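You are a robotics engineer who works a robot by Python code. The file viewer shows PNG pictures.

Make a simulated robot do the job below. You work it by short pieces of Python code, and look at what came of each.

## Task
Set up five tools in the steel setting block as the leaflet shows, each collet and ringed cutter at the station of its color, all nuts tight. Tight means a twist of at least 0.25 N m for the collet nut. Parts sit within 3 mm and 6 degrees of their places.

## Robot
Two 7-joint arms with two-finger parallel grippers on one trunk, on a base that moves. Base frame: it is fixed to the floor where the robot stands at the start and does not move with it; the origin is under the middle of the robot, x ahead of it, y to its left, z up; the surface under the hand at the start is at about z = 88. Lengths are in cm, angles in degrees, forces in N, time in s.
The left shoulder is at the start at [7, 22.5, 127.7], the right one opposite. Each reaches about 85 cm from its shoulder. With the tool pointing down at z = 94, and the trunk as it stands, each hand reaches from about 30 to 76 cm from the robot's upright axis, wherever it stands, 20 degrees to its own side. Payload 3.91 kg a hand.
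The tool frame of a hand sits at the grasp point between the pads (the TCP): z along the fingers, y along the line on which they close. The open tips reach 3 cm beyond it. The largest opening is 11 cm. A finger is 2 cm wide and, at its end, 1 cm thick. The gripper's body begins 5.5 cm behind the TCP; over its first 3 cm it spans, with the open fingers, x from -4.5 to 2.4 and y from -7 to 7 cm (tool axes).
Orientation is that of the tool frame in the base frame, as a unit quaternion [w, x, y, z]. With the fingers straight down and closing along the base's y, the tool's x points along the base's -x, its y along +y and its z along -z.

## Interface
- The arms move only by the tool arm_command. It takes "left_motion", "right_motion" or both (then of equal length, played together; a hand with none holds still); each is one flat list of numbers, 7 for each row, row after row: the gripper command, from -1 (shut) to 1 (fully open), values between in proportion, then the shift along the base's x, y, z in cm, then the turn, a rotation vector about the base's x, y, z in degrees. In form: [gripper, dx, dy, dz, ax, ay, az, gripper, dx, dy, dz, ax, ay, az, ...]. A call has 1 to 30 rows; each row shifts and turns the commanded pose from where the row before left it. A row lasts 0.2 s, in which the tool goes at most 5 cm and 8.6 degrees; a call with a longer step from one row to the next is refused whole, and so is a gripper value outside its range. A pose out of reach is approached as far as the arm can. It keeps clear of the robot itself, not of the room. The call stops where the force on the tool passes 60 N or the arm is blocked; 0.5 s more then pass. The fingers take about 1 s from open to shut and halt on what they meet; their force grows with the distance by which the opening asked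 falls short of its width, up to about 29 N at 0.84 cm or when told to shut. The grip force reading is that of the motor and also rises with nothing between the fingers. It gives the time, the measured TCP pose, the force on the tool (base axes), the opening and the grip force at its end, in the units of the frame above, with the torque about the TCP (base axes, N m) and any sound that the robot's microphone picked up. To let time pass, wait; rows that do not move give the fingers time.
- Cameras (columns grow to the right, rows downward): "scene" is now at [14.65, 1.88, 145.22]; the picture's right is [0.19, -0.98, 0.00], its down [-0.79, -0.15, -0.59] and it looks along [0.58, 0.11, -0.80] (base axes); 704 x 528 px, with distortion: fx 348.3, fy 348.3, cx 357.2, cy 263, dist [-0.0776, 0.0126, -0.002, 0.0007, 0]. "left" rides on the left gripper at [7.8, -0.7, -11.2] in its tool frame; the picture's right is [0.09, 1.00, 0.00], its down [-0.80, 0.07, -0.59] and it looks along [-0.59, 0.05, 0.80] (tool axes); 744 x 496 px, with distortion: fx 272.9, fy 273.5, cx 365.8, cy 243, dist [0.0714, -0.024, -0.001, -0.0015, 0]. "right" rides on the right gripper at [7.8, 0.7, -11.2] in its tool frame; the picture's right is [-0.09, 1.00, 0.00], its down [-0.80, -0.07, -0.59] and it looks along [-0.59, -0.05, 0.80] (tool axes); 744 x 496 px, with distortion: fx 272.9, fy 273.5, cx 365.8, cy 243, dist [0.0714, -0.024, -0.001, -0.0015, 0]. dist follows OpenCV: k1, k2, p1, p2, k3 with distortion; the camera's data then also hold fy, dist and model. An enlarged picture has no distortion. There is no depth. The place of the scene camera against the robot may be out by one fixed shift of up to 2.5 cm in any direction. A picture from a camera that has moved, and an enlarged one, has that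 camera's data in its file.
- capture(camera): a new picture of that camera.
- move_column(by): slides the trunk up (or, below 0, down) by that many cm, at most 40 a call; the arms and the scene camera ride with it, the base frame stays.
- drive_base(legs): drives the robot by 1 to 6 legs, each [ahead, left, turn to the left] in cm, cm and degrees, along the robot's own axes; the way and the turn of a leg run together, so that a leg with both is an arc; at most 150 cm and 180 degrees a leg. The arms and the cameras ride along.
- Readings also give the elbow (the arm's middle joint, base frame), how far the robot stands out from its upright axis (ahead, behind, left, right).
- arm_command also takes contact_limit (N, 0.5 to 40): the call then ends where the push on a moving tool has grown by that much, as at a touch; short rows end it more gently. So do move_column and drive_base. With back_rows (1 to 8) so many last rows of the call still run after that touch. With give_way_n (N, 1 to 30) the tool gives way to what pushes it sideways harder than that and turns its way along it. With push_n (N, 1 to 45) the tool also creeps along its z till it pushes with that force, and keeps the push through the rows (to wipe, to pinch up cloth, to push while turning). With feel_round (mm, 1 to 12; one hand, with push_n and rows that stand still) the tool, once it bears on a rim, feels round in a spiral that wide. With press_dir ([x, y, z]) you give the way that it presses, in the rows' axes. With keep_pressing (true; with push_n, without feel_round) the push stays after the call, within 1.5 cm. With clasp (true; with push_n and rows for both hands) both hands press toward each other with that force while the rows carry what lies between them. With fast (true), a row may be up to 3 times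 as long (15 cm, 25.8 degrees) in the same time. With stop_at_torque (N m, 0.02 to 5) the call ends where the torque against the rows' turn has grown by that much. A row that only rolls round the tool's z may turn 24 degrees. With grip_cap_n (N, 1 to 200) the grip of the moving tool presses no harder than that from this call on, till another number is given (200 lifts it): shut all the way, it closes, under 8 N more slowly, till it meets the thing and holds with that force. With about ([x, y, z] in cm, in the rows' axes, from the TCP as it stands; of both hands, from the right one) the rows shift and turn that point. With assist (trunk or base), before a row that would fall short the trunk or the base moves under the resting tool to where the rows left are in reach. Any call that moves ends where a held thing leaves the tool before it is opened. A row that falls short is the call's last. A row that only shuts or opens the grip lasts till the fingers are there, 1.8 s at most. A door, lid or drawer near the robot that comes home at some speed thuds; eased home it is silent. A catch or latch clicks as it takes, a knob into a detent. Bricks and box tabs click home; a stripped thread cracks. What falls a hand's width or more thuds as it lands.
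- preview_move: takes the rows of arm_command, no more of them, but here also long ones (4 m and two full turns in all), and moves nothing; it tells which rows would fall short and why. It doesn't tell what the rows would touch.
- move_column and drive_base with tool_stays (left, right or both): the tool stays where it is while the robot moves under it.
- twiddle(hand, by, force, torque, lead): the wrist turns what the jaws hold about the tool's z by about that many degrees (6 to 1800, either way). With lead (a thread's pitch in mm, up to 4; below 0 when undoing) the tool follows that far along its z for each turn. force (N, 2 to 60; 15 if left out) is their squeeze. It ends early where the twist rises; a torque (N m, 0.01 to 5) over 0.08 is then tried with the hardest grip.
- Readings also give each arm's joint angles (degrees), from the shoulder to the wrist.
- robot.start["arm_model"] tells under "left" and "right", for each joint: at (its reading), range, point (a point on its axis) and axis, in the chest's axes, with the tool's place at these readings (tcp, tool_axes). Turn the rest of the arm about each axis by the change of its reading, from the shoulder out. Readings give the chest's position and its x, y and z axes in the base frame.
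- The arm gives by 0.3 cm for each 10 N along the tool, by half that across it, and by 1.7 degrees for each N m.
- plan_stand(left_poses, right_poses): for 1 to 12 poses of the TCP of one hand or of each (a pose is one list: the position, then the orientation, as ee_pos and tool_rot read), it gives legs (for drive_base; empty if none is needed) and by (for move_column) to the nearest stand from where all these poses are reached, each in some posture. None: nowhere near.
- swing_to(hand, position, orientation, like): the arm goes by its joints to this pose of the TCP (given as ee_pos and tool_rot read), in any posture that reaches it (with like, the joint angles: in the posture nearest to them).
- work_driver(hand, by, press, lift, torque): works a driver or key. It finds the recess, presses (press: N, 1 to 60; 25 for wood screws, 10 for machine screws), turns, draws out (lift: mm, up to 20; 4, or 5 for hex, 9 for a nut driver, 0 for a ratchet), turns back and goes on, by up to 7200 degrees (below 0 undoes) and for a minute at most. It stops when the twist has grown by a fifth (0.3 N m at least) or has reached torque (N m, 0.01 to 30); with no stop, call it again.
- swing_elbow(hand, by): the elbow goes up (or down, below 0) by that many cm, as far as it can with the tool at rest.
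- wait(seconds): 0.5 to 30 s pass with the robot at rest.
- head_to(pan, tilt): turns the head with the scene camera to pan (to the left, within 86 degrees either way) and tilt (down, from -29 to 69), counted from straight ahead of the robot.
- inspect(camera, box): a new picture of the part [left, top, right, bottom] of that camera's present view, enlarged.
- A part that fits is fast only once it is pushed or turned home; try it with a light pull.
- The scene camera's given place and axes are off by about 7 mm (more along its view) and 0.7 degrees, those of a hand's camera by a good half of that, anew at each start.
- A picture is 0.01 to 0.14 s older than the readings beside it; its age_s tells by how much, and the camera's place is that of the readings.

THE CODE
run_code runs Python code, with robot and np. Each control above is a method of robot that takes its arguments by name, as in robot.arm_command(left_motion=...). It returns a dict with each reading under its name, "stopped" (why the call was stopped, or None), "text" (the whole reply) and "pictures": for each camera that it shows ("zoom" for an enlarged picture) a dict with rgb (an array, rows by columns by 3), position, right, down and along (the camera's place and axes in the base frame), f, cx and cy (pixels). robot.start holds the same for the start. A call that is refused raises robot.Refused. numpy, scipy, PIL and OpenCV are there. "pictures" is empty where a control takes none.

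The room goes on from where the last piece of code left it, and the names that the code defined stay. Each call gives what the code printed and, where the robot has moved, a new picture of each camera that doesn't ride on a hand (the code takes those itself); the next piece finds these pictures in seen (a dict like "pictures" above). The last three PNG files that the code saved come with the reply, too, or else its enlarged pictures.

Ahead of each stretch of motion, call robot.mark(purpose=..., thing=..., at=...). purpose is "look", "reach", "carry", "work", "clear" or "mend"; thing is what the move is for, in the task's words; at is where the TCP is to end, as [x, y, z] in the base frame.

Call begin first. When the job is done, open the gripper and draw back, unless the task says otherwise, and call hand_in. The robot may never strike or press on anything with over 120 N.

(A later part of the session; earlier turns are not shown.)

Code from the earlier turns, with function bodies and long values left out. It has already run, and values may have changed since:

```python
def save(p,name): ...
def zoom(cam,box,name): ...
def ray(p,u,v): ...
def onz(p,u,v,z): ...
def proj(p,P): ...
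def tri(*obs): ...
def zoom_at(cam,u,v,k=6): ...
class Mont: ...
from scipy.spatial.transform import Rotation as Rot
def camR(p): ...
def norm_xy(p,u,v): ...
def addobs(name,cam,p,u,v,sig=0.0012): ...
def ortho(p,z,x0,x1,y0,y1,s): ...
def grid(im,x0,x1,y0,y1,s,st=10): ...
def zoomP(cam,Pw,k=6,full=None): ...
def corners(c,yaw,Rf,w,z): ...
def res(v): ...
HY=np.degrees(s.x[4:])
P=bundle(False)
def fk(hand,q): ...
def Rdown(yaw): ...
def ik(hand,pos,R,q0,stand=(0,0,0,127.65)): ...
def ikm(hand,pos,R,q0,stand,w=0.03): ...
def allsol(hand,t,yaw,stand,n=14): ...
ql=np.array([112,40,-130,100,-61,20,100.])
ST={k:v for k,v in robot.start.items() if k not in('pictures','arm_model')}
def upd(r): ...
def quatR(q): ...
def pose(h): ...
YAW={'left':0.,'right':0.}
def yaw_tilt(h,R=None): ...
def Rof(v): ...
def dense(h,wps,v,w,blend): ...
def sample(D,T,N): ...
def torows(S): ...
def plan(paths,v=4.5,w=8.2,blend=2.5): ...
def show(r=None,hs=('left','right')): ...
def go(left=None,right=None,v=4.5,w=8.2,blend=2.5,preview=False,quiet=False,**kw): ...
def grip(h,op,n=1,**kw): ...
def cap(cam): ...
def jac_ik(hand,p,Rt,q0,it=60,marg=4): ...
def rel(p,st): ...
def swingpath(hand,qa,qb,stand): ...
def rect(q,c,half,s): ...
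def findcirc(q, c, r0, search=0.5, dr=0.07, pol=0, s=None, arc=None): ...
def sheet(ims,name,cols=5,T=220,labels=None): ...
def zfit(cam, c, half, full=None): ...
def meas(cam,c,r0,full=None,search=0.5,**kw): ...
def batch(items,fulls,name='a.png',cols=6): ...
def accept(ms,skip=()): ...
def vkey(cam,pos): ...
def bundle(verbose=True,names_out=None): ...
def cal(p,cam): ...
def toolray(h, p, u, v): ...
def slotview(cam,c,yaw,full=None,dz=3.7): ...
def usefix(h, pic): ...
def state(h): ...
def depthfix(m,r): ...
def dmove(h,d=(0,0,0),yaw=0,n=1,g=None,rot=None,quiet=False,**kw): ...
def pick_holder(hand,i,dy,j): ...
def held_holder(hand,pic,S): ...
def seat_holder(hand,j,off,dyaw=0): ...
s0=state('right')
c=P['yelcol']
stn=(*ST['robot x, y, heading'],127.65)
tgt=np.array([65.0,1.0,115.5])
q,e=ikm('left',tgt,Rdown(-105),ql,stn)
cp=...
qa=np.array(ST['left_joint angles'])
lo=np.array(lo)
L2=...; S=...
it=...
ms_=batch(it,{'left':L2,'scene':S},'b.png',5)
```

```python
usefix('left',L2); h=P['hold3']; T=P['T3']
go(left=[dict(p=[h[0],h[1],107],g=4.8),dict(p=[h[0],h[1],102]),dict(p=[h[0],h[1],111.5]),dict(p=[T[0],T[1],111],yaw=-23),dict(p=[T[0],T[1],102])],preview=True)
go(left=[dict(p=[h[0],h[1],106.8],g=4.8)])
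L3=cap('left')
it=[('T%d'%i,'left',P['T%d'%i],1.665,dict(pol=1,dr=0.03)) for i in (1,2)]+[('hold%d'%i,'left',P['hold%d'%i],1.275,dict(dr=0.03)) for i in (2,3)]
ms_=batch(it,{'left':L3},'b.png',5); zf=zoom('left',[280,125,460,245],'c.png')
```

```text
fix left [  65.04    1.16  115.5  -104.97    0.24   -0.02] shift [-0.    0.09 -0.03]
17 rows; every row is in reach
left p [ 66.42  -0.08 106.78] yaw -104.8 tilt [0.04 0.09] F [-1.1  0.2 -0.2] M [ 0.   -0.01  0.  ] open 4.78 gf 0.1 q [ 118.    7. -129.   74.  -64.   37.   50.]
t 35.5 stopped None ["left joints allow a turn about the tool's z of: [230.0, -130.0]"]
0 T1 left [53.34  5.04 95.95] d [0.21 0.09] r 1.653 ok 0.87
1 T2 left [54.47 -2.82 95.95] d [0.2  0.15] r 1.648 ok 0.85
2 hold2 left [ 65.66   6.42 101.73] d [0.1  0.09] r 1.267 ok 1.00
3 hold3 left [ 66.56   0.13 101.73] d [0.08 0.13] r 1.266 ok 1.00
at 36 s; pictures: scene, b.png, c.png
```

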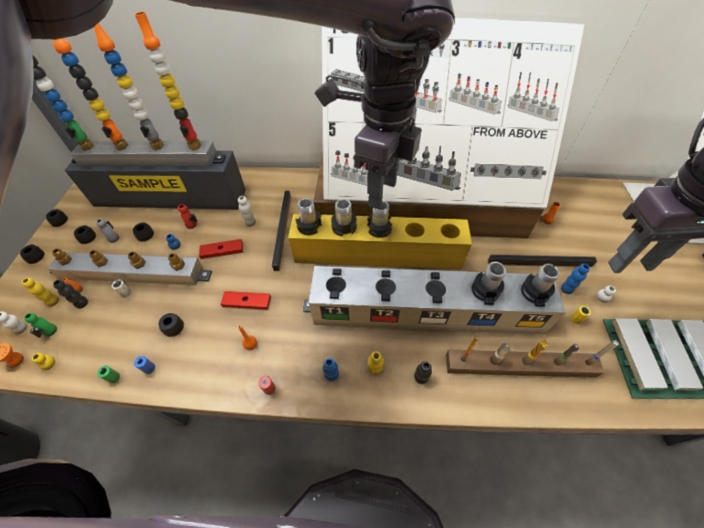

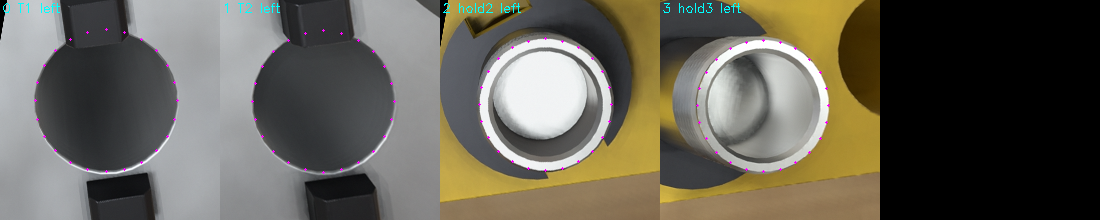

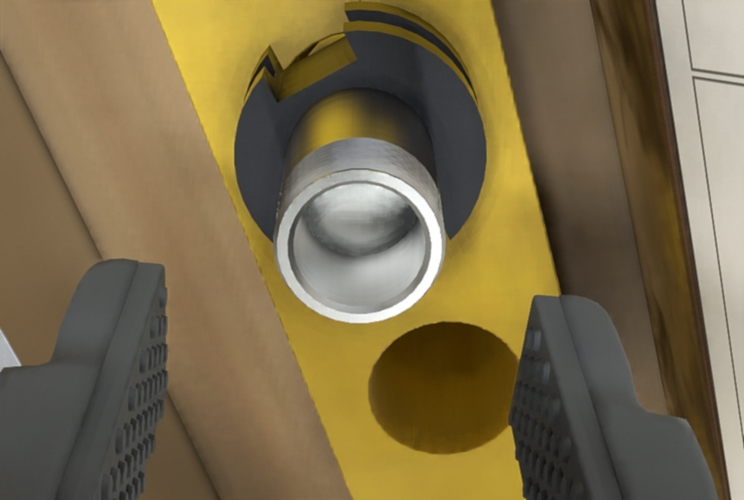

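```python
accept(ms_); bundle(False); usefix('left',L3)
for uv in ((163,264),(534,296),(168,368),(510,420)):
    o,d=toolray('left',zf,*uv); print(o,o+d*(3-o[2])/d[2])
BY=np.degrees(np.arctan2(P['T5'][0]-P['T1'][0],P['T1'][1]-P['T5'][1]))
pick_holder('left',3,BY-HY[2],3)
L4=cap('left'); S=cap('scene'); save(L4,'c.png')
def localize(hand,pic,S,items,name='b.png'):
    it=[(n,hand,P[n],1.665 if n[0]=='T' else 1.275,dict(pol=1 if n[0]=='T' else 0,dr=0.03)) for n in items]
    ms=batch(it,{hand:pic},name,5); accept(ms,skip=[i for i,m in enumerate(ms) if m['ok']<0.75 or np.linalg.norm((m['C']-P[m['name']])[:2])>0.47]); bundle(False); usefix(hand,pic)
localize('left',L4,S,['T1','T2','top4','top5'])
off=held_holder('left',L4,S)
```

```text
fix left [  66.38   -0.11  106.86 -104.79    0.09    0.29] shift [-0.04 -0.03  0.08]
[  7.62  -0.6  -11.23] [ 0.68 -2.61  3.  ]
[  7.62  -0.6  -11.23] [0.66 2.5  3.  ]
[  7.62  -0.6  -11.23] [-0.95 -2.56  3.  ]
[  7.62  -0.6  -11.23] [-1.39  2.51  3.  ]
left p [ 66.44   0.06 101.94] yaw -105.0 tilt [-0.06  0.01] F [-0.2  1.2 -0.4] M [-0.07  0.06  0.01] open 2.66 gf 28.7 q [ 112.    8. -128.   73.  -62.   30.   50.]
t 37.7 stopped None ['left_mean force: [0.01, 0.13, -0.06]', 'right_mean force: [0.12, 0.03, -0.17]', "left joints allow a turn about the tool's z of: [230.0, -130.0]"]
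left p [ 55.62 -11.19 110.56] yaw -23.3 tilt [ 0.13 -0.07] F [-0.3  0.4 -7.1] M [ 0.   -0.02 -0.03] open 2.66 gf 28.5 q [ 120.    3. -110.   88.  -73.   31.  150.]
t 40.9 stopped None ["left joints allow a turn about the tool's z of: [230.0, -20.0]"]
0 T1 left [52.97  4.9  95.88] d [-0.18 -0.06] r 1.684 ok 0.93
1 T2 left [54.15 -3.03 95.88] d [-0.14 -0.06] r 1.684 ok 0.93
2 top4 left [ 56.53 -18.85 101.71] d [-0.07 -0.06] r 1.273 ok 0.95
3 top5 left [ 57.68 -26.69 101.71] d [-0.06  0.02] r 1.299 ok 0.82
fix left [ 55.68 -11.17 110.56 -23.41   0.33  -0.23] shift [0.06 0.02 0.  ]
top [ 55.32 -11.11 110.54] off [-0.35  0.06 -0.02]
at 41 s; pictures: scene, c.png, b.png, a.png
```

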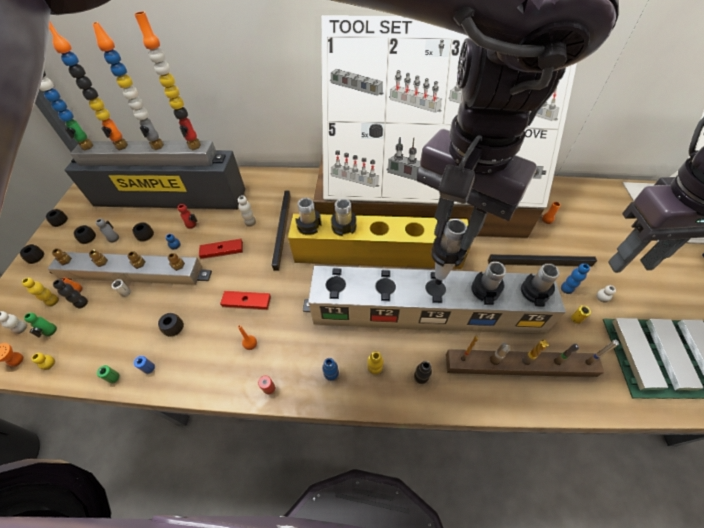

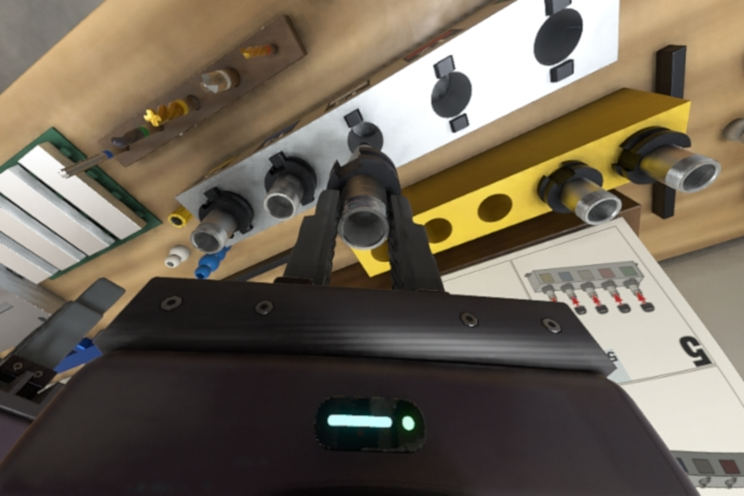

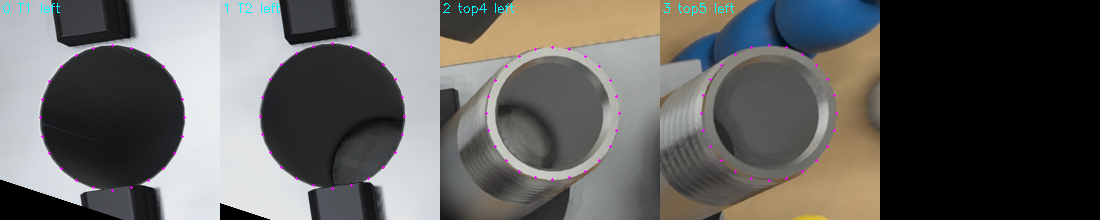

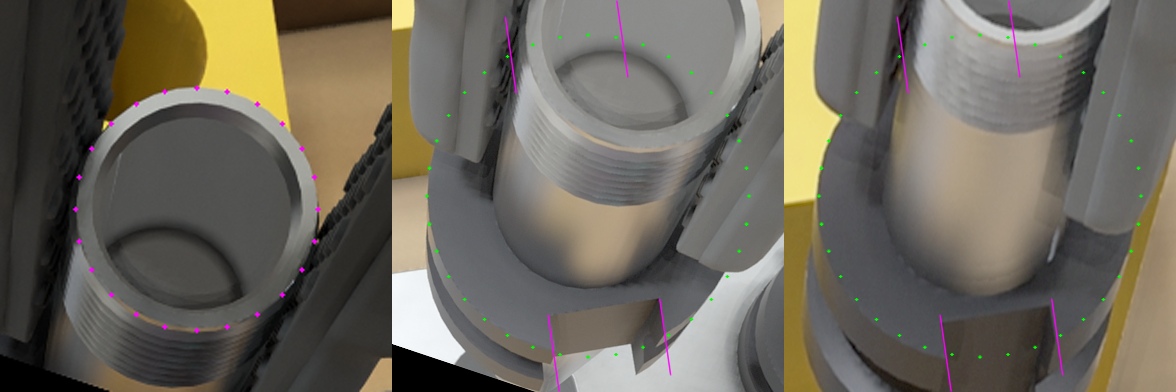

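```python
seat_holder('left',3,off)
```

```text
left p [ 55.5  -10.89 103.27] yaw -23.2 tilt [-0.01 -0.04] F [ 0.   0.1 -7.1] M [ 0.03  0.03 -0.01] open 2.66 gf 28.6 q [ 113.    3. -114.   89.  -68.   23.  152.]
t 42.8 stopped None ["left joints allow a turn about the tool's z of: [190.0, -20.0]"]
left p [ 55.61 -10.89 101.95] yaw -23.3 tilt [-0.01 -0.04] F [-0.4  0.4 -4.2] M [-0.07 -0.01  0.  ] open 2.66 gf 28.7 q [ 112.    2. -115.   88.  -66.   22.  152.]
t 44.7 stopped stopped in row 6 (left hand): the force on the tool changed by as much as was asked; the commanded pose now lies on the row's line, as far along as the tool got ["left joints allow a turn about the tool's z of: [190.0, -20.0]", "stopped in row 6 (left hand): the force on the tool changed by as much as was asked; the commanded pose now lies on the row's line, as far along as the tool got"]
expected z 101.77187706166126
at 45 s; pictures: scene, a.png, b.png
```

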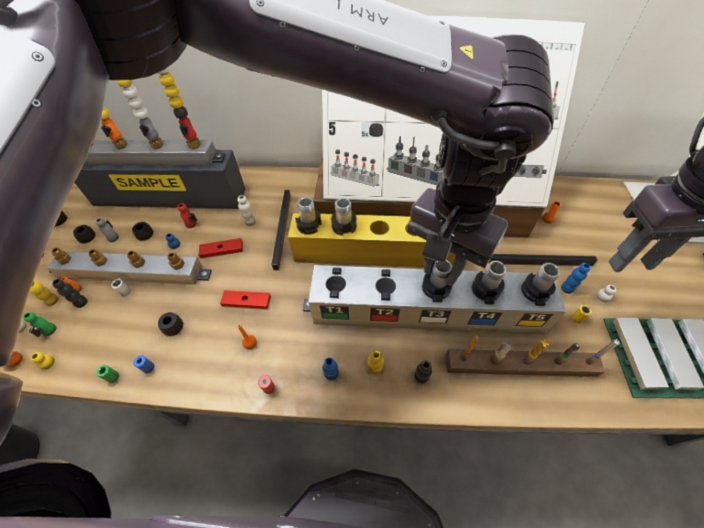

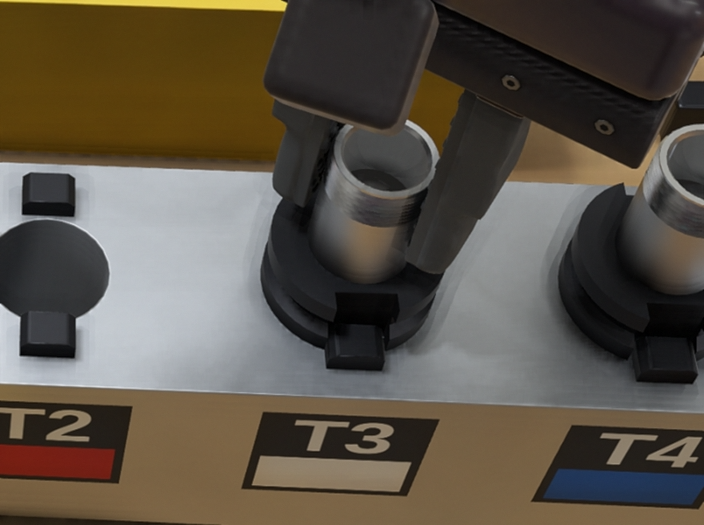

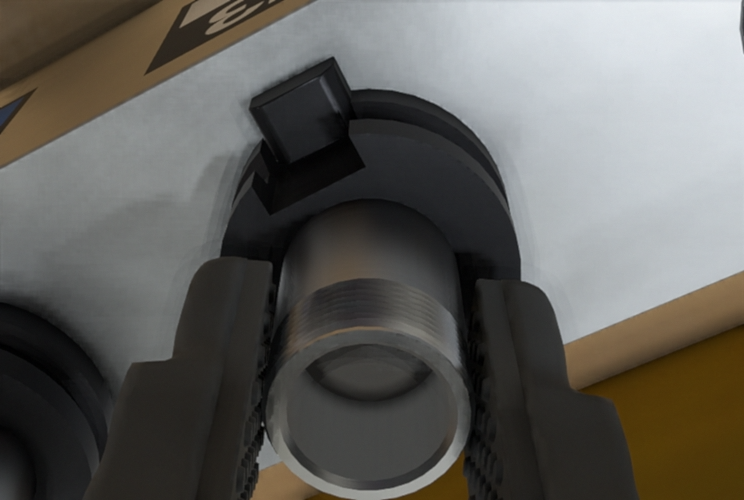

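```python
def leave_to_holder(hand,j,i,yaw):
    s0=state(hand); robot.mark(purpose='clear',thing='tool holder at T%d'%j,at=[s0[0],s0[1],106.5])
    grip(hand,4.6); s0=state(hand); h=P['hold%d'%i]
    robot.mark(purpose='reach',thing='tool holder %d in the yellow rack'%i,at=[h[0],h[1],101.9])
    go(**{hand:[dict(p=s0[:3]+[0,0,5.8],b=1.5),dict(p=[h[0],h[1],106.8],yaw=yaw)]})
    P['top%d'%j]=np.r_[P['T%d'%j][:2],P['top4'][2]]
leave_to_holder('left',3,2,-25)
L=cap('left'); localize('left',L,None,['hold1','hold2'])
sheet([slotview('left',P['hold%d'%(i+1)],HY[i],L) for i in (0,1)],'c.png',2,392)
pick_holder('left',2,BY-HY[1],2)
L=cap('left'); S=cap('scene'); localize('left',L,S,['T1','top3','top4','hold1']); off=held_holder('left',L,S)
```

```text
left p [ 55.53 -11.03 101.76] yaw -23.3 tilt [0. 0.] F [0.6 0.5 0.2] M [-0.01  0.02  0.  ] open 4.56 gf 0.1 q [ 111.    2. -115.   88.  -66.   22.  152.]
t 45.4 stopped None ['left_mean force: [-0.62, 0.22, -0.47]', 'right_mean force: [0.08, -0.12, -0.05]', "left joints allow a turn about the tool's z of: [190.0, -20.0]"]
left p [ 65.75   6.56 106.93] yaw -24.8 tilt [-0.06  0.15] F [-0.2  0.3  0.3] M [ 0.   -0.01  0.04] open 4.56 gf 0.0 q [ 119.   19. -126.   80.  -69.   31.  123.]
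t 47.3 stopped None ["left joints allow a turn about the tool's z of: [300.0, -50.0]"]
0 hold1 left [ 64.69  12.57 101.67] d [ 0.01 -0.1 ] r 1.284 ok 0.99
1 hold2 left [ 65.61   6.21 101.67] d [ 0.01 -0.12] r 1.284 ok 0.96
fix left [ 65.75   6.63 106.92 -24.81  -0.12   0.39] shift [-0.    0.07 -0.01]
left p [ 65.67   6.39 101.84] yaw -24.7 tilt [ 0.03 -0.05] F [0.5 2.5 2.4] M [0.04 0.01 0.  ] open 2.62 gf 28.7 q [ 113.   18. -128.   80.  -64.   26.  125.]
t 49.4 stopped None ['left_mean force: [0.5, 0.93, 0.78]', 'right_mean force: [-0.06, -0.3, -0.09]', "left joints allow a turn about the tool's z of: [310.0, -50.0]"]
left p [ 54.2   -3.24 110.63] yaw -44.3 tilt [ 0.11 -0.09] F [ 0.1 -0.2 -6.4] M [-0.01  0.02 -0.01] open 2.62 gf 28.9 q [ 126.   17. -115.  102.  -69.   30.  129.]
t 51.3 stopped None ["left joints allow a turn about the tool's z of: [320.0, -40.0]"]
0 T1 left [53.16  4.96 95.87] d [0.01 0.02] r 1.682 ok 0.93
1 top3 left [ 55.42 -10.9  101.7 ] d [-0.    0.03] r 1.268 ok 0.74
2 top4 left [ 56.57 -18.74 101.7 ] d [-0.03  0.09] r 1.302 ok 0.47
3 hold1 left [ 64.66  12.66 101.68] d [-0.04  0.  ] r 1.273 ok 0.95
fix left [ 54.19  -3.26 110.65 -44.32   0.27  -0.24] shift [-0.01 -0.02  0.02]
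top [ 53.99  -3.23 110.63] off [-0.2   0.03 -0.02]
at 51 s; pictures: scene, c.png, b.png, a.png
```

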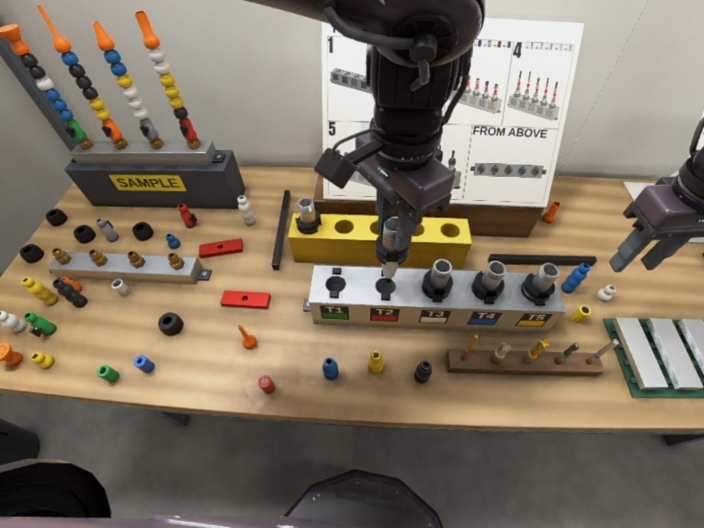

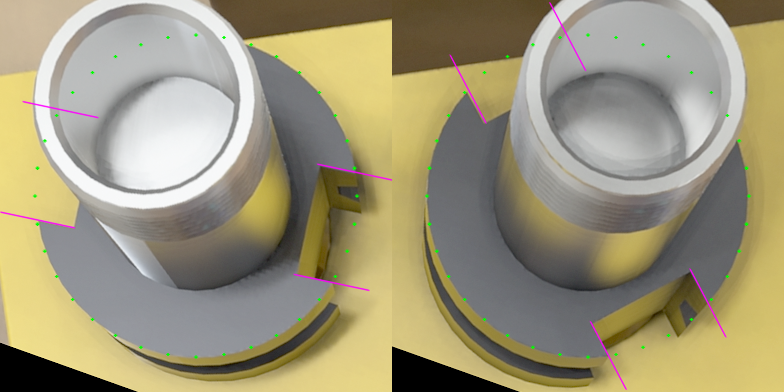

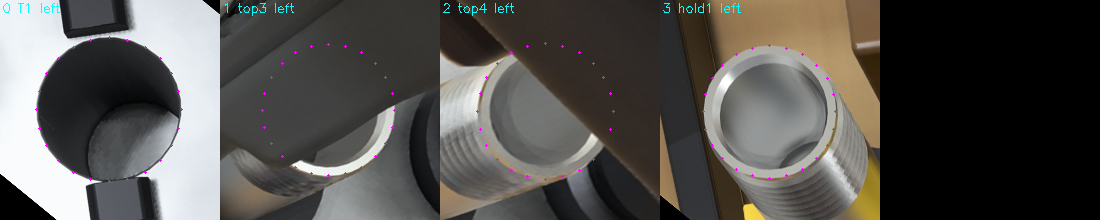

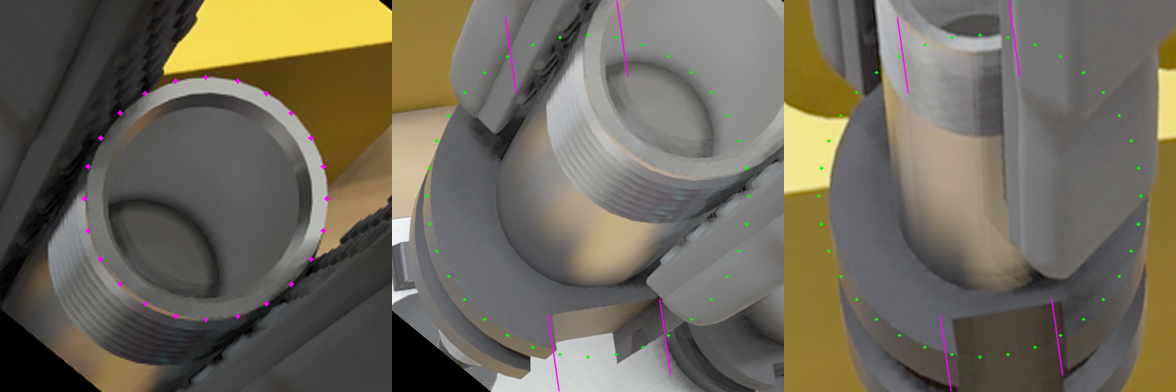

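```python
seat_holder('left',2,off+[0.03,-0.05,0])
```

```text
left p [ 54.67  -3.17 103.11] yaw -44.2 tilt [0.05 0.13] F [-0.8  0.8 -5.5] M [ 0.02  0.08 -0.01] open 2.62 gf 29.2 q [ 117.   16. -119.  102.  -64.   21.  130.]
t 52.6 stopped None ["left joints allow a turn about the tool's z of: [320.0, -50.0]"]
left p [ 54.57  -3.01 102.61] yaw -44.2 tilt [0.05 0.13] F [-0.5 -0.6 -4.5] M [0.03 0.07 0.01] open 2.62 gf 29.5 q [ 117.   16. -120.  102.  -63.   21.  130.]
t 54.0 stopped stopped in row 5 (left hand): the force on the tool changed by as much as was asked; the commanded pose now lies on the row's line, as far along as the tool got ["left joints allow a turn about the tool's z of: [320.0, -50.0]", "stopped in row 5 (left hand): the force on the tool changed by as much as was asked; the commanded pose now lies on the row's line, as far along as the tool got"]
expected z 101.7739680212934
at 54 s; pictures: scene, a.png, b.png
```

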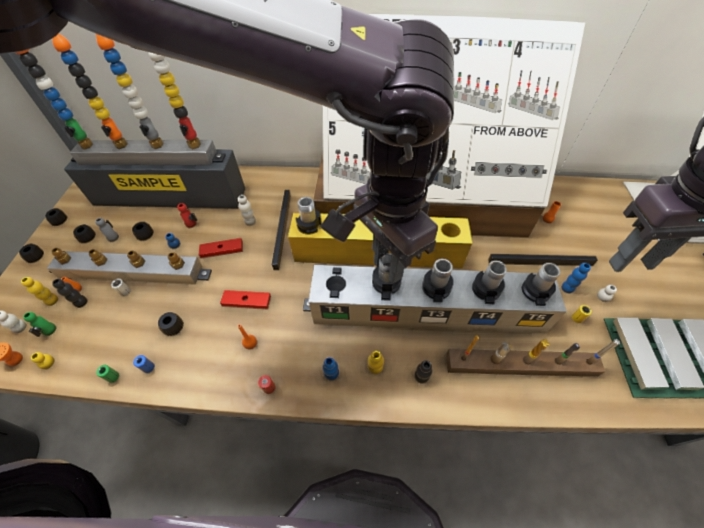

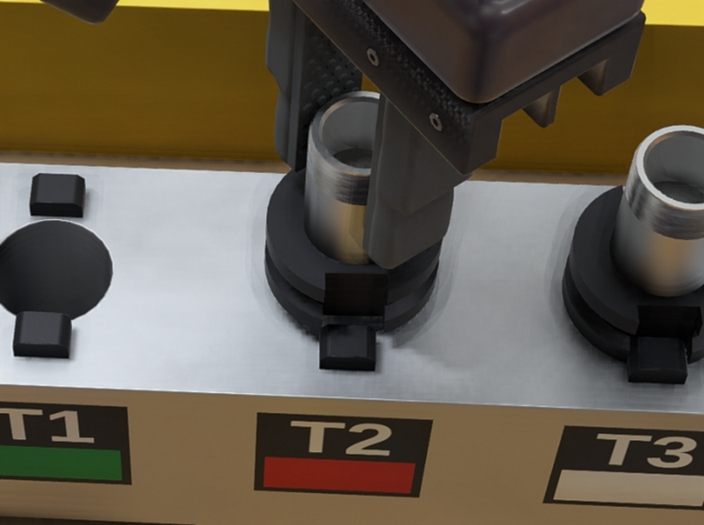

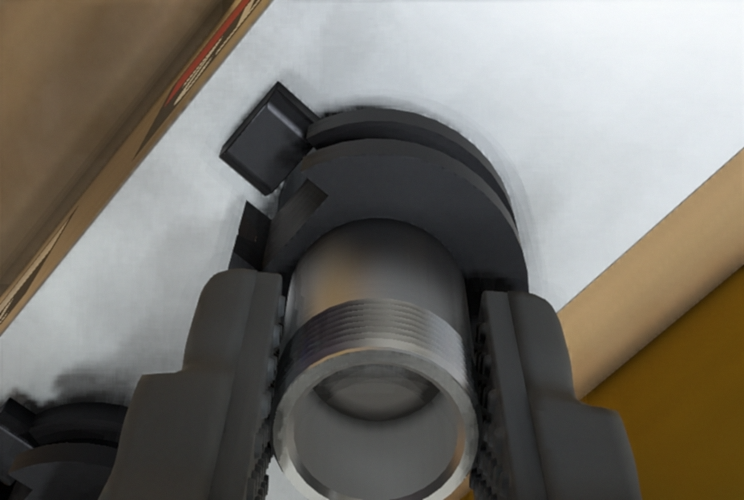

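```python
L=cap('left'); S=cap('scene')
it=[('T1','left',P['T1'],1.665,dict(pol=1,dr=0.03))]+[('T1','scene',P['T1'],1.665,dict(pol=1,dr=0.03))]+[('top%d'%i,'scene',P['top%d'%i],1.275,dict(dr=0.03)) for i in (3,4,5)]
ms_=batch(it,{'left':L,'scene':S},'b.png',5)
save(L,'c.png')
off=held_holder('left',L,S); print(P['T2'],state('left'))
```

```text
0 T1 left [53.19  5.01 95.87] d [0.03 0.06] r 1.690 ok 0.92
1 T1 scene [53.15  4.93 95.87] d [-0.01 -0.01] r 1.671 ok 0.86
2 top3 scene [ 55.4  -10.96 101.7 ] d [-0.01 -0.04] r 1.285 ok 0.97
3 top4 scene [ 56.58 -18.84 101.7 ] d [-0.02 -0.02] r 1.284 ok 0.98
4 top5 scene [ 57.7  -26.76 101.7 ] d [-0.03 -0.06] r 1.283 ok 0.91
top [ 54.36  -2.89 102.58] off [-0.21  0.12 -0.03]
[54.29 -3.   95.87] [ 54.57  -3.01 102.61 -44.16   0.05   0.13   0.  ]
at 54 s; pictures: b.png, c.png, a.png
```

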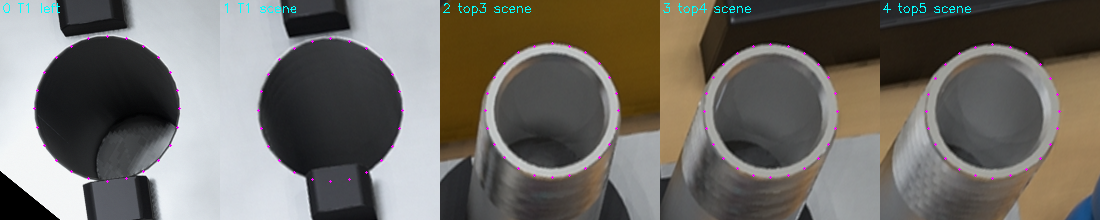

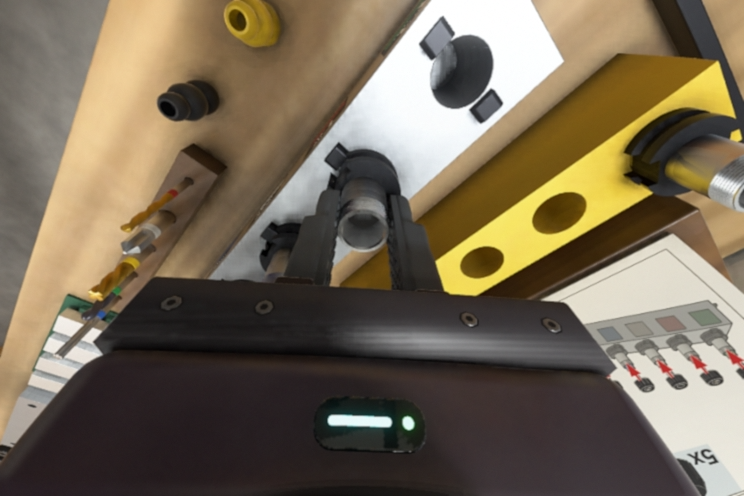

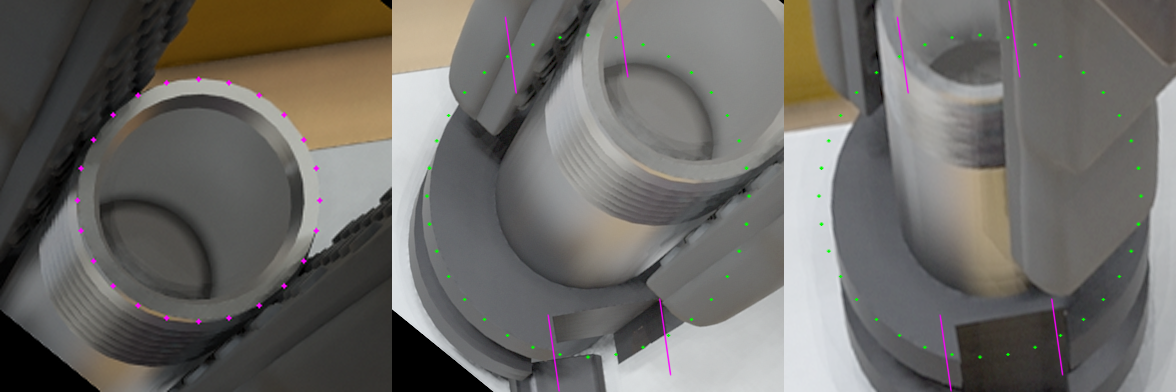

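```python
robot.mark(purpose='carry',thing='tool holder to station T2',at=[54.5,-2.95,101.75])
rows=[-1,-0.04,0.1,0.0,0,0,-1.2]+[-1,0,0,-0.3,0,0,0]*5
r=upd(robot.arm_command(left_motion=rows,contact_limit=12)); show(r,['left'])
S=cap('scene'); save(zoomP('scene',P['T2']+[0,0,1],6,S),'a.png'); save(zoomP('left',P['T2']+[0,0,1],4),'b.png')
```

```text
left p [ 54.43  -3.02 101.9 ] yaw -45.5 tilt [-0.01  0.1 ] F [-3.  -0.4 -4.1] M [-0.02  0.14  0.  ] open 2.62 gf 29.5 q [ 116.   16. -120.  102.  -63.   20.  129.]
t 55.9 stopped stopped in row 6 (left hand): the force on the tool changed by as much as was asked; the commanded pose now lies on the row's line, as far along as the tool got ["left joints allow a turn about the tool's z of: [310.0, -50.0]", "stopped in row 6 (left hand): the force on the tool changed by as much as was asked; the commanded pose now lies on the row's line, as far along as the tool got"]
at 56 s; pictures: scene, a.png, b.png
```

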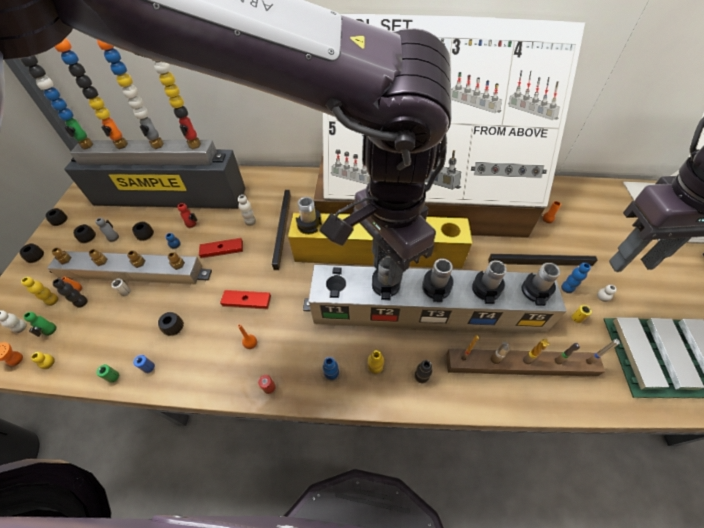

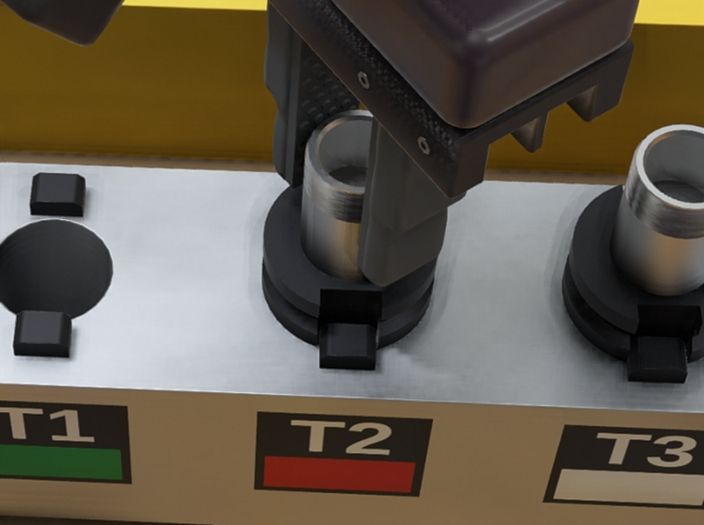

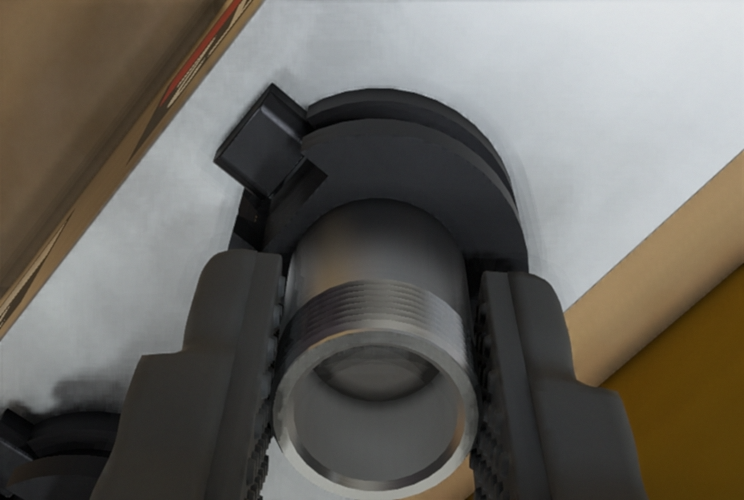

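```python
leave_to_holder('left',2,1,-22)
L=cap('left'); localize('left',L,None,['hold1'])
sheet([slotview('left',P['hold1'],HY[0],L)],'c.png',1,392)
pick_holder('left',1,BY-HY[0]-0.4,1)
L=cap('left'); S=cap('scene'); save(L,'c.png')
it=[('top%d'%i,'scene',P['top%d'%i],1.275,dict(dr=0.03)) for i in (2,3,4,5)]+[('redcol','left',P['redcol'],0.99,dict(dr=0.05)),('redcol','scene',P['redcol'],0.99,dict(dr=0.05))]
ms_=batch(it,{'left':L,'scene':S},'b.png',6); off=held_holder('left',L,S)
```

```text
left p [ 54.5   -2.96 101.78] yaw -45.5 tilt [0.01 0.14] F [ 0.   0.9 -0.3] M [0.   0.04 0.01] open 4.64 gf 0.0 q [ 116.   16. -120.  102.  -63.   20.  129.]
t 56.8 stopped None ['left_mean force: [-0.82, -0.27, -0.51]', 'right_mean force: [-0.31, -0.08, -0.28]', "left joints allow a turn about the tool's z of: [310.0, -50.0]"]
left p [ 64.66  12.61 106.82] yaw -22.1 tilt [-0.09  0.02] F [-0.2  0.2 -0.4] M [0.03 0.01 0.  ] open 4.64 gf 0.0 q [ 120.   28. -128.   85.  -70.   28.  120.]
t 59.1 stopped None ["left joints allow a turn about the tool's z of: [300.0, -50.0]"]
0 hold1 left [ 64.75  12.66 101.67] d [0.05 0.  ] r 1.283 ok 0.93
fix left [ 64.63  12.61 106.81 -22.15  -0.23   0.06] shift [-0.03 -0.   -0.01]
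left p [ 64.59  12.72 101.72] yaw -22.3 tilt [0.05 0.04] F [ 1.8 -1.4  0.3] M [ 0.   -0.01 -0.01] open 2.63 gf 29.0 q [ 114.   29. -127.   84.  -67.   23.  121.]
t 61.7 stopped None ['left_mean force: [0.77, -0.25, 0.13]', 'right_mean force: [0.15, 0.04, 0.01]', "left joints allow a turn about the tool's z of: [300.0, -60.0]"]
left p [ 53.14   4.97 111.  ] yaw -91.9 tilt [-0.03 -0.03] F [ 0.5 -0.4 -7.1] M [0.01 0.   0.03] open 2.63 gf 29.0 q [ 131.   30. -121.  112.  -69.   29.   76.]
t 64.4 stopped None ["left joints allow a turn about the tool's z of: [250.0, -100.0]"]
0 top2 scene [ 54.34  -2.99 101.7 ] d [0.05 0.01] r 1.285 ok 0.98
1 top3 scene [ 55.44 -10.96 101.7 ] d [ 0.02 -0.03] r 1.283 ok 0.96
2 top4 scene [ 56.61 -18.84 101.7 ] d [ 0.   -0.01] r 1.281 ok 0.97
3 top5 scene [ 57.72 -26.74 101.7 ] d [-0.01 -0.04] r 1.282 ok 0.90
4 redcol left [37.02 12.38 91.49] d [0.04 0.07] r 0.993 ok 1.00
5 redcol scene [36.96 12.28 91.49] d [-0.01 -0.03] r 0.994 ok 0.63
top [ 53.08   4.98 111.  ] off [-0.06  0.01  0.  ]
at 64 s; pictures: scene, c.png, b.png, a.png
```

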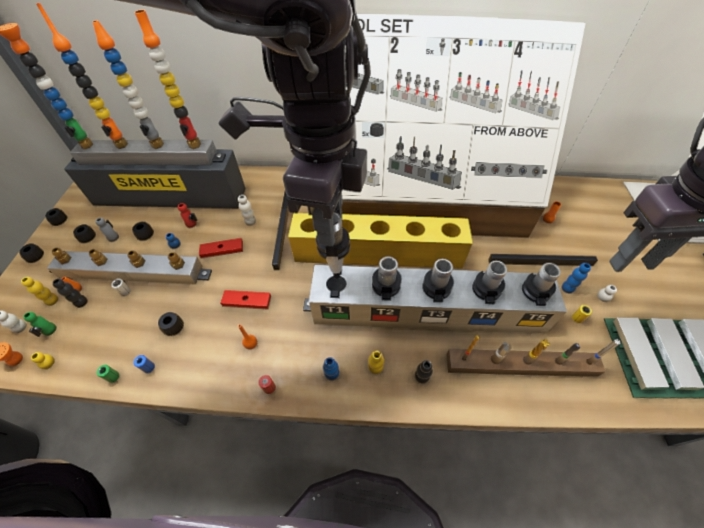

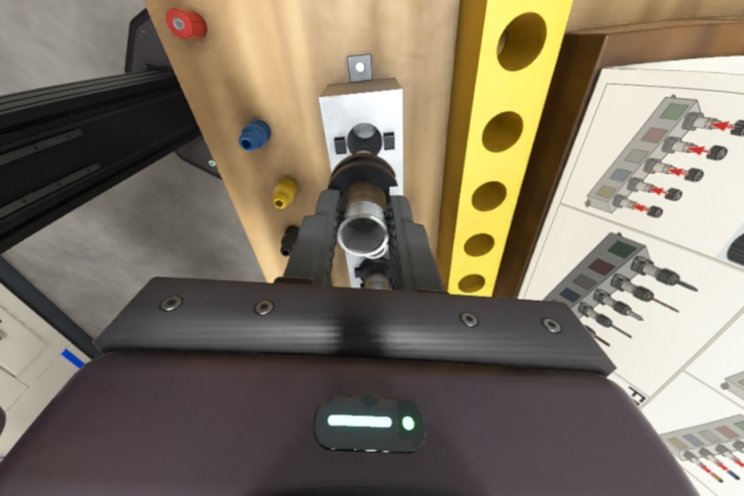

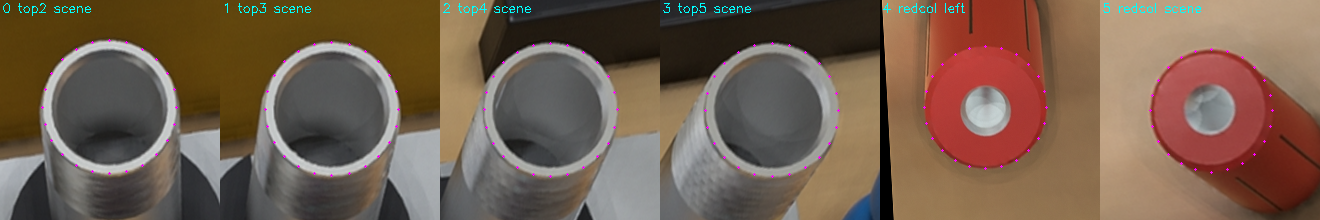

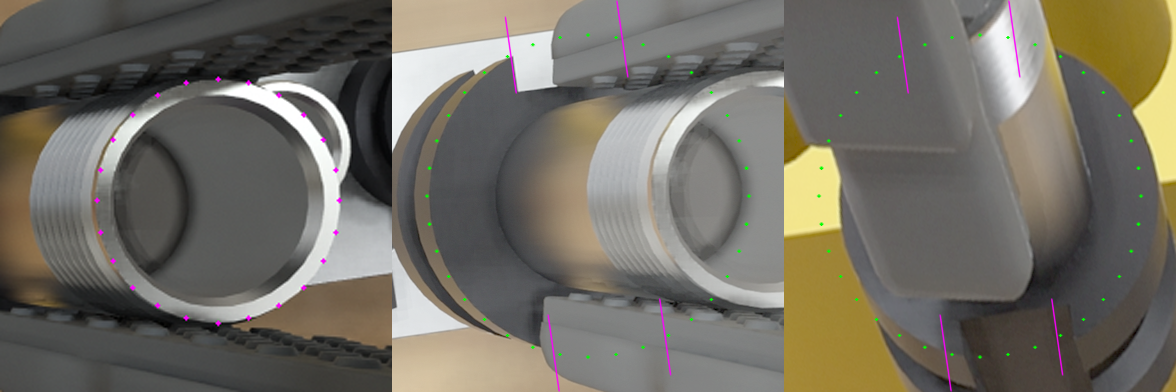

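```python
m=meas('left',P['T1'],1.665,L,pol=1,dr=0.02,arc=(90,100)); m['name']='T1'; print(m['C'],m['r'],P['T1'])
accept([m]); accept(ms_,skip=(4,5)); bundle(False); usefix('left',L)
s0=state('left'); m1=meas('left',s0[:3]-[0,0,0.2],1.275,L,dr=0.04); top=depthfix(m1,1.287); off=top-s0[:3]; print(top,off,P['T1'])
sheet([m['ov'],slotview('left',top,BY,L),slotview('scene',top,BY,S)],'a.png',3,392)
```

```text
[53.14  5.04 95.87] 1.680936418264236 [53.16  4.95 95.87]
fix left [ 53.15   4.93 111.02 -91.94  -0.11  -0.09] shift [ 0.01 -0.04  0.02]
[ 53.11   4.86 110.91] [-0.05 -0.07 -0.1 ] [53.17  4.96 95.86]
at 64 s; pictures: a.png
```

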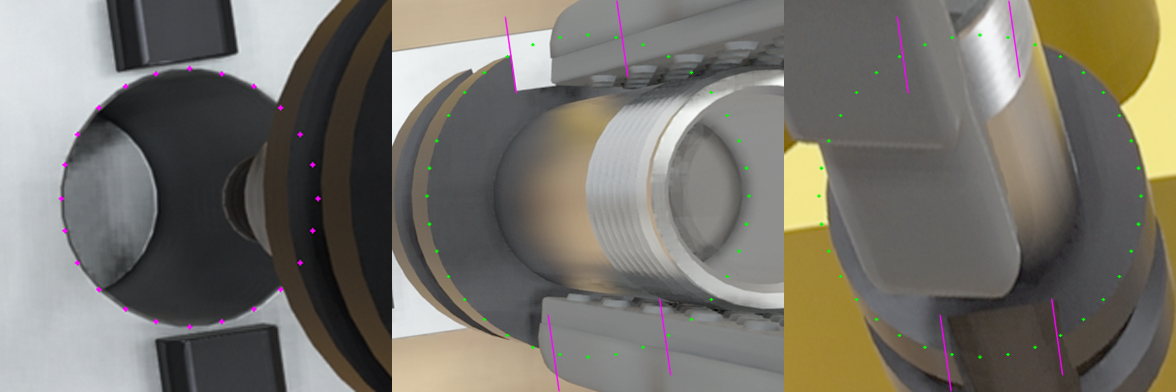

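```python
seat_holder('left',1,off+[0,-0.05,0])
```

```text
left p [ 53.13   5.08 102.91] yaw -92.4 tilt [0. 0.] F [-1.1  0.6 -6. ] M [ 0.04 -0.01  0.01] open 2.63 gf 29.2 q [ 122.   29. -126.  112.  -62.   19.   77.]
t 65.8 stopped None ["left joints allow a turn about the tool's z of: [250.0, -100.0]"]
left p [ 53.23   5.24 101.6 ] yaw -92.4 tilt [0. 0.] F [ 0.4  0.7 -4.5] M [ 0.07 -0.05 -0.01] open 2.63 gf 29.0 q [ 121.   29. -126.  112.  -61.   17.   76.]
t 67.7 stopped stopped in row 6 (left hand): the force on the tool changed by as much as was asked; the commanded pose now lies on the row's line, as far along as the tool got ["left joints allow a turn about the tool's z of: [250.0, -100.0]", "stopped in row 6 (left hand): the force on the tool changed by as much as was asked; the commanded pose now lies on the row's line, as far along as the tool got"]
expected z 101.85315251902577
at 68 s; pictures: scene, a.png, b.png
```

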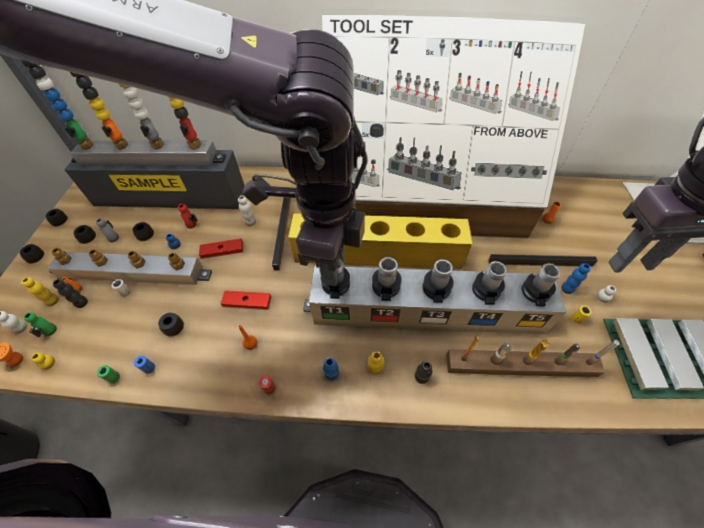

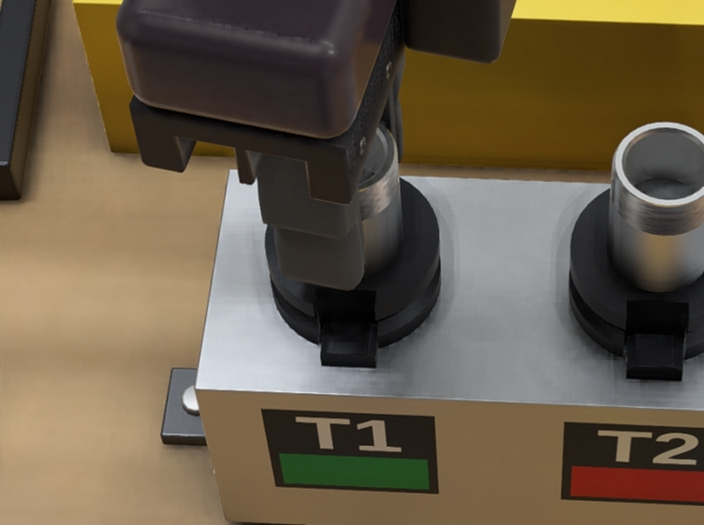

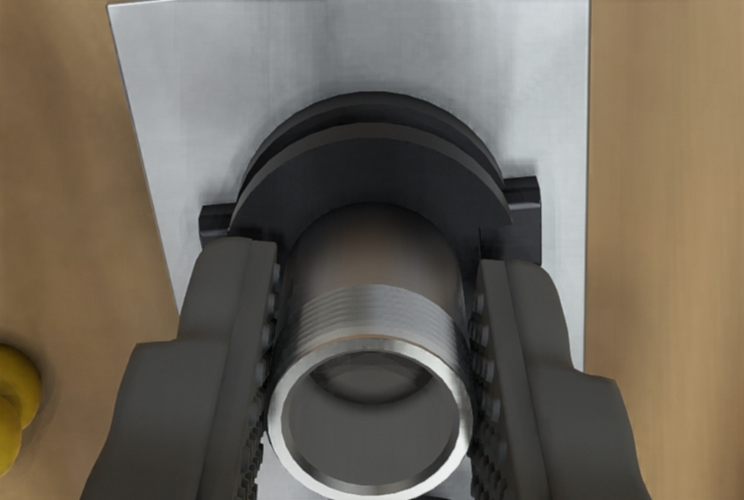

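```python
L=cap('left'); z=zoomP('left',P['T1']+[0,0,5],6,L); save(z,'a.png'); zb=z
S=cap('scene')
m=Mont(300,5)
for n in ('greencol','bluecol','whitecol','redcol','yelcol'):
    c=P[n]-[0,0,1.5]; z=zoomP('scene',c,6,S); m.addz(z,proj(cal(z,'scene'),c)[0],n,up=1.8); print(n,P[n])
m.save('b.png'); mc=m
```

```text
greencol [32.97 38.23 91.49]
bluecol [35.77 33.13 91.49]
whitecol [48.22 45.69 91.49]
redcol [36.98 12.32 91.49]
yelcol [ 58.57 -37.06  91.49]
at 68 s; pictures: a.png, b.png
```

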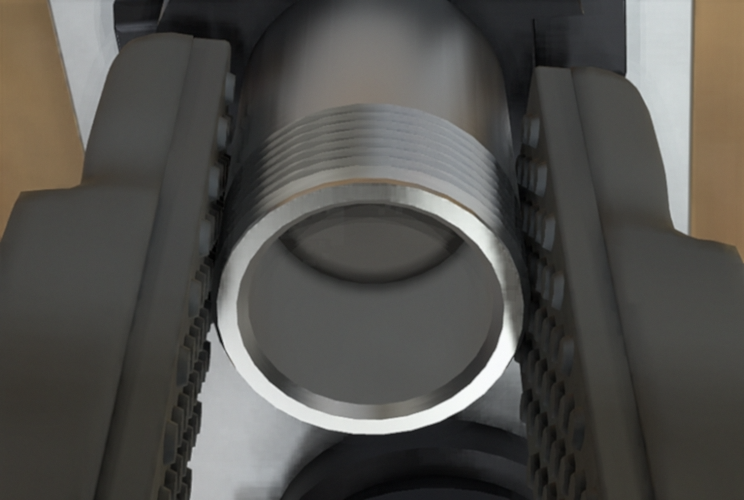

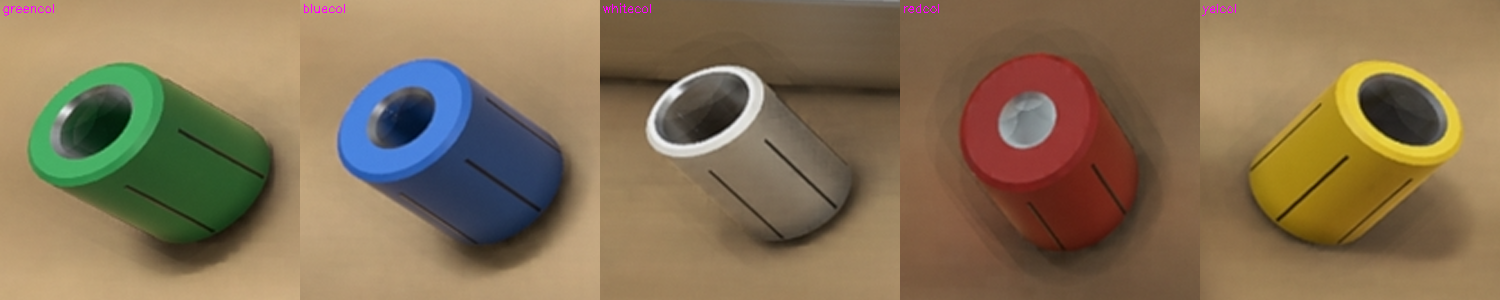

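```python
def cylhit(q,u,v,c,r,far):
    o,d=ray(q,u,v); a=d[:2]@d[:2]; b=2*d[:2]@(o[:2]-c[:2]); cc=(o[:2]-c[:2])@(o[:2]-c[:2])-r*r
    t=(-b+(1 if far else -1)*np.sqrt(max(0,b*b-4*a*cc)))/(2*a); return o+d*t
q=cal(zb,'left'); C,r_,ov,ok=findcirc(q,np.r_[P['T1'][:2],101.7],1.28,0.4,0.04); print(C,r_)
C=q['position']+(C-q['position'])*1.283/r_; print('top',C)
for nm,uv in (('far outer',(371,434)),('far flat inner',(371,418)),('near flat inner',(371,203)),('near flat outer',(371,184))): print(nm,np.linalg.norm((onz(q,*uv,C[2])-C)[:2]))
print('chamfer end',cylhit(q,371,403,C,1.03,True)[2]-C[2],'bottom',cylhit(q,371,283,C,1.03,True)[2]-C[2])
print('threads',[round(cylhit(q,371,v,C,1.29,False)[2]-C[2],2) for v in (166,154,143,133,123,113,104)])
for n,ti,bi in (('greencol',(92,122),(214,232)),('bluecol',(401,118),(540,211)),('whitecol',(705,108),(783,238)),('yelcol',(1402,108),(1278,220))):
    z,u,v=mc.ob(*ti); q=cal(z,'scene'); c=onz(q,u,v,P[n][2]); z,u,v=mc.ob(*bi); print(n,c,cylhit(q,u,v,c,1.0,False))
```

```text
[ 53.18   4.85 101.7 ] 1.293793807722584
top [ 53.18   4.91 101.79]
far outer 1.2862585953920411
far flat inner 1.1048124482875514
near flat inner 1.0956194288925851
near flat outer 1.271006208289873
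chamfer end -0.11779519055289711 bottom -2.003669820001349
threads [np.float64(-0.25), np.float64(-0.44), np.float64(-0.63), np.float64(-0.79), np.float64(-0.97), np.float64(-1.14), np.float64(-1.3)]
greencol [32.93 38.22 91.49] [32.22 37.52 88.5 ]
bluecol [35.75 33.11 91.49] [35.47 32.15 88.5 ]
whitecol [48.19 45.64 91.49] [47.25 45.29 88.5 ]
yelcol [ 58.59 -37.16  91.49] [ 57.86 -36.47  88.5 ]
at 68 s; pictures: none, as the robot has not moved
```

```python
c=P['redcol']; s0=state('left')
path=[dict(p=s0[:3]+[0,0,6.5],b=2),dict(p=[c[0]+2,c[1]-1,104.0],yaw=-82,g=3.6,b=4),dict(p=[c[0],c[1],97.3])]
go(left=path+[dict(p=[c[0],c[1],93.6])],preview=True)
robot.mark(purpose='clear',thing='tool holder at T1',at=[s0[0],s0[1],107])
grip('left',4.4); P['top1']=np.r_[P['T1'][:2],P['top4'][2]]
robot.mark(purpose='reach',thing='red collet',at=[c[0],c[1],93.6])
go(left=path)
L=cap('left'); S=cap('scene'); save(L,'a.png')
it=[('redcol','left',P['redcol']-[0,0,0.08],1.0,dict(dr=0.03))]+[('top%d'%i,'scene',P['top%d'%i],1.28,dict(dr=0.03)) for i in (1,2,3,4,5)]
ms_=batch(it,{'left':L,'scene':S},'b.png',6); save(ms_[0]['z'],'c.png')
```

```text
9 rows; every row is in reach
left p [ 53.16   5.16 101.68] yaw -92.4 tilt [0. 0.] F [-0.1 -0.7 -0.7] M [-0.02 -0.03  0.01] open 4.38 gf 0.0 q [ 120.   29. -126.  112.  -61.   17.   76.]
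t 68.7 stopped None ['left_mean force: [0.2, -0.29, -0.76]', 'right_mean force: [0.06, -0.02, -0.06]', "left joints allow a turn about the tool's z of: [250.0, -100.0]"]
left p [37.01 12.42 97.38] yaw -82.0 tilt [-0.03 -0.03] F [-0.6 -0.1  0.4] M [ 0.05 -0.03 -0.02] open 3.56 gf 0.0 q [ 113.   56. -125.  144.  -70.   -5.   92.]
t 71.7 stopped None ["left joints allow a turn about the tool's z of: [260.0, -80.0]"]
0 redcol left [37.11 12.03 91.41] d [ 0.12 -0.3 ] r 1.005 ok 0.99
1 top1 scene [ 53.2    4.98 101.69] d [0.03 0.02] r 1.285 ok 1.00
2 top2 scene [ 54.35  -2.98 101.69] d [-0.01 -0.02] r 1.285 ok 1.00
3 top3 scene [ 55.44 -10.95 101.69] d [-0.01 -0.02] r 1.283 ok 0.97
4 top4 scene [ 56.61 -18.83 101.69] d [-0.   -0.01] r 1.282 ok 0.99
5 top5 scene [ 57.72 -26.73 101.69] d [-0.01 -0.03] r 1.282 ok 0.94
at 72 s; pictures: scene, a.png, b.png, c.png
```

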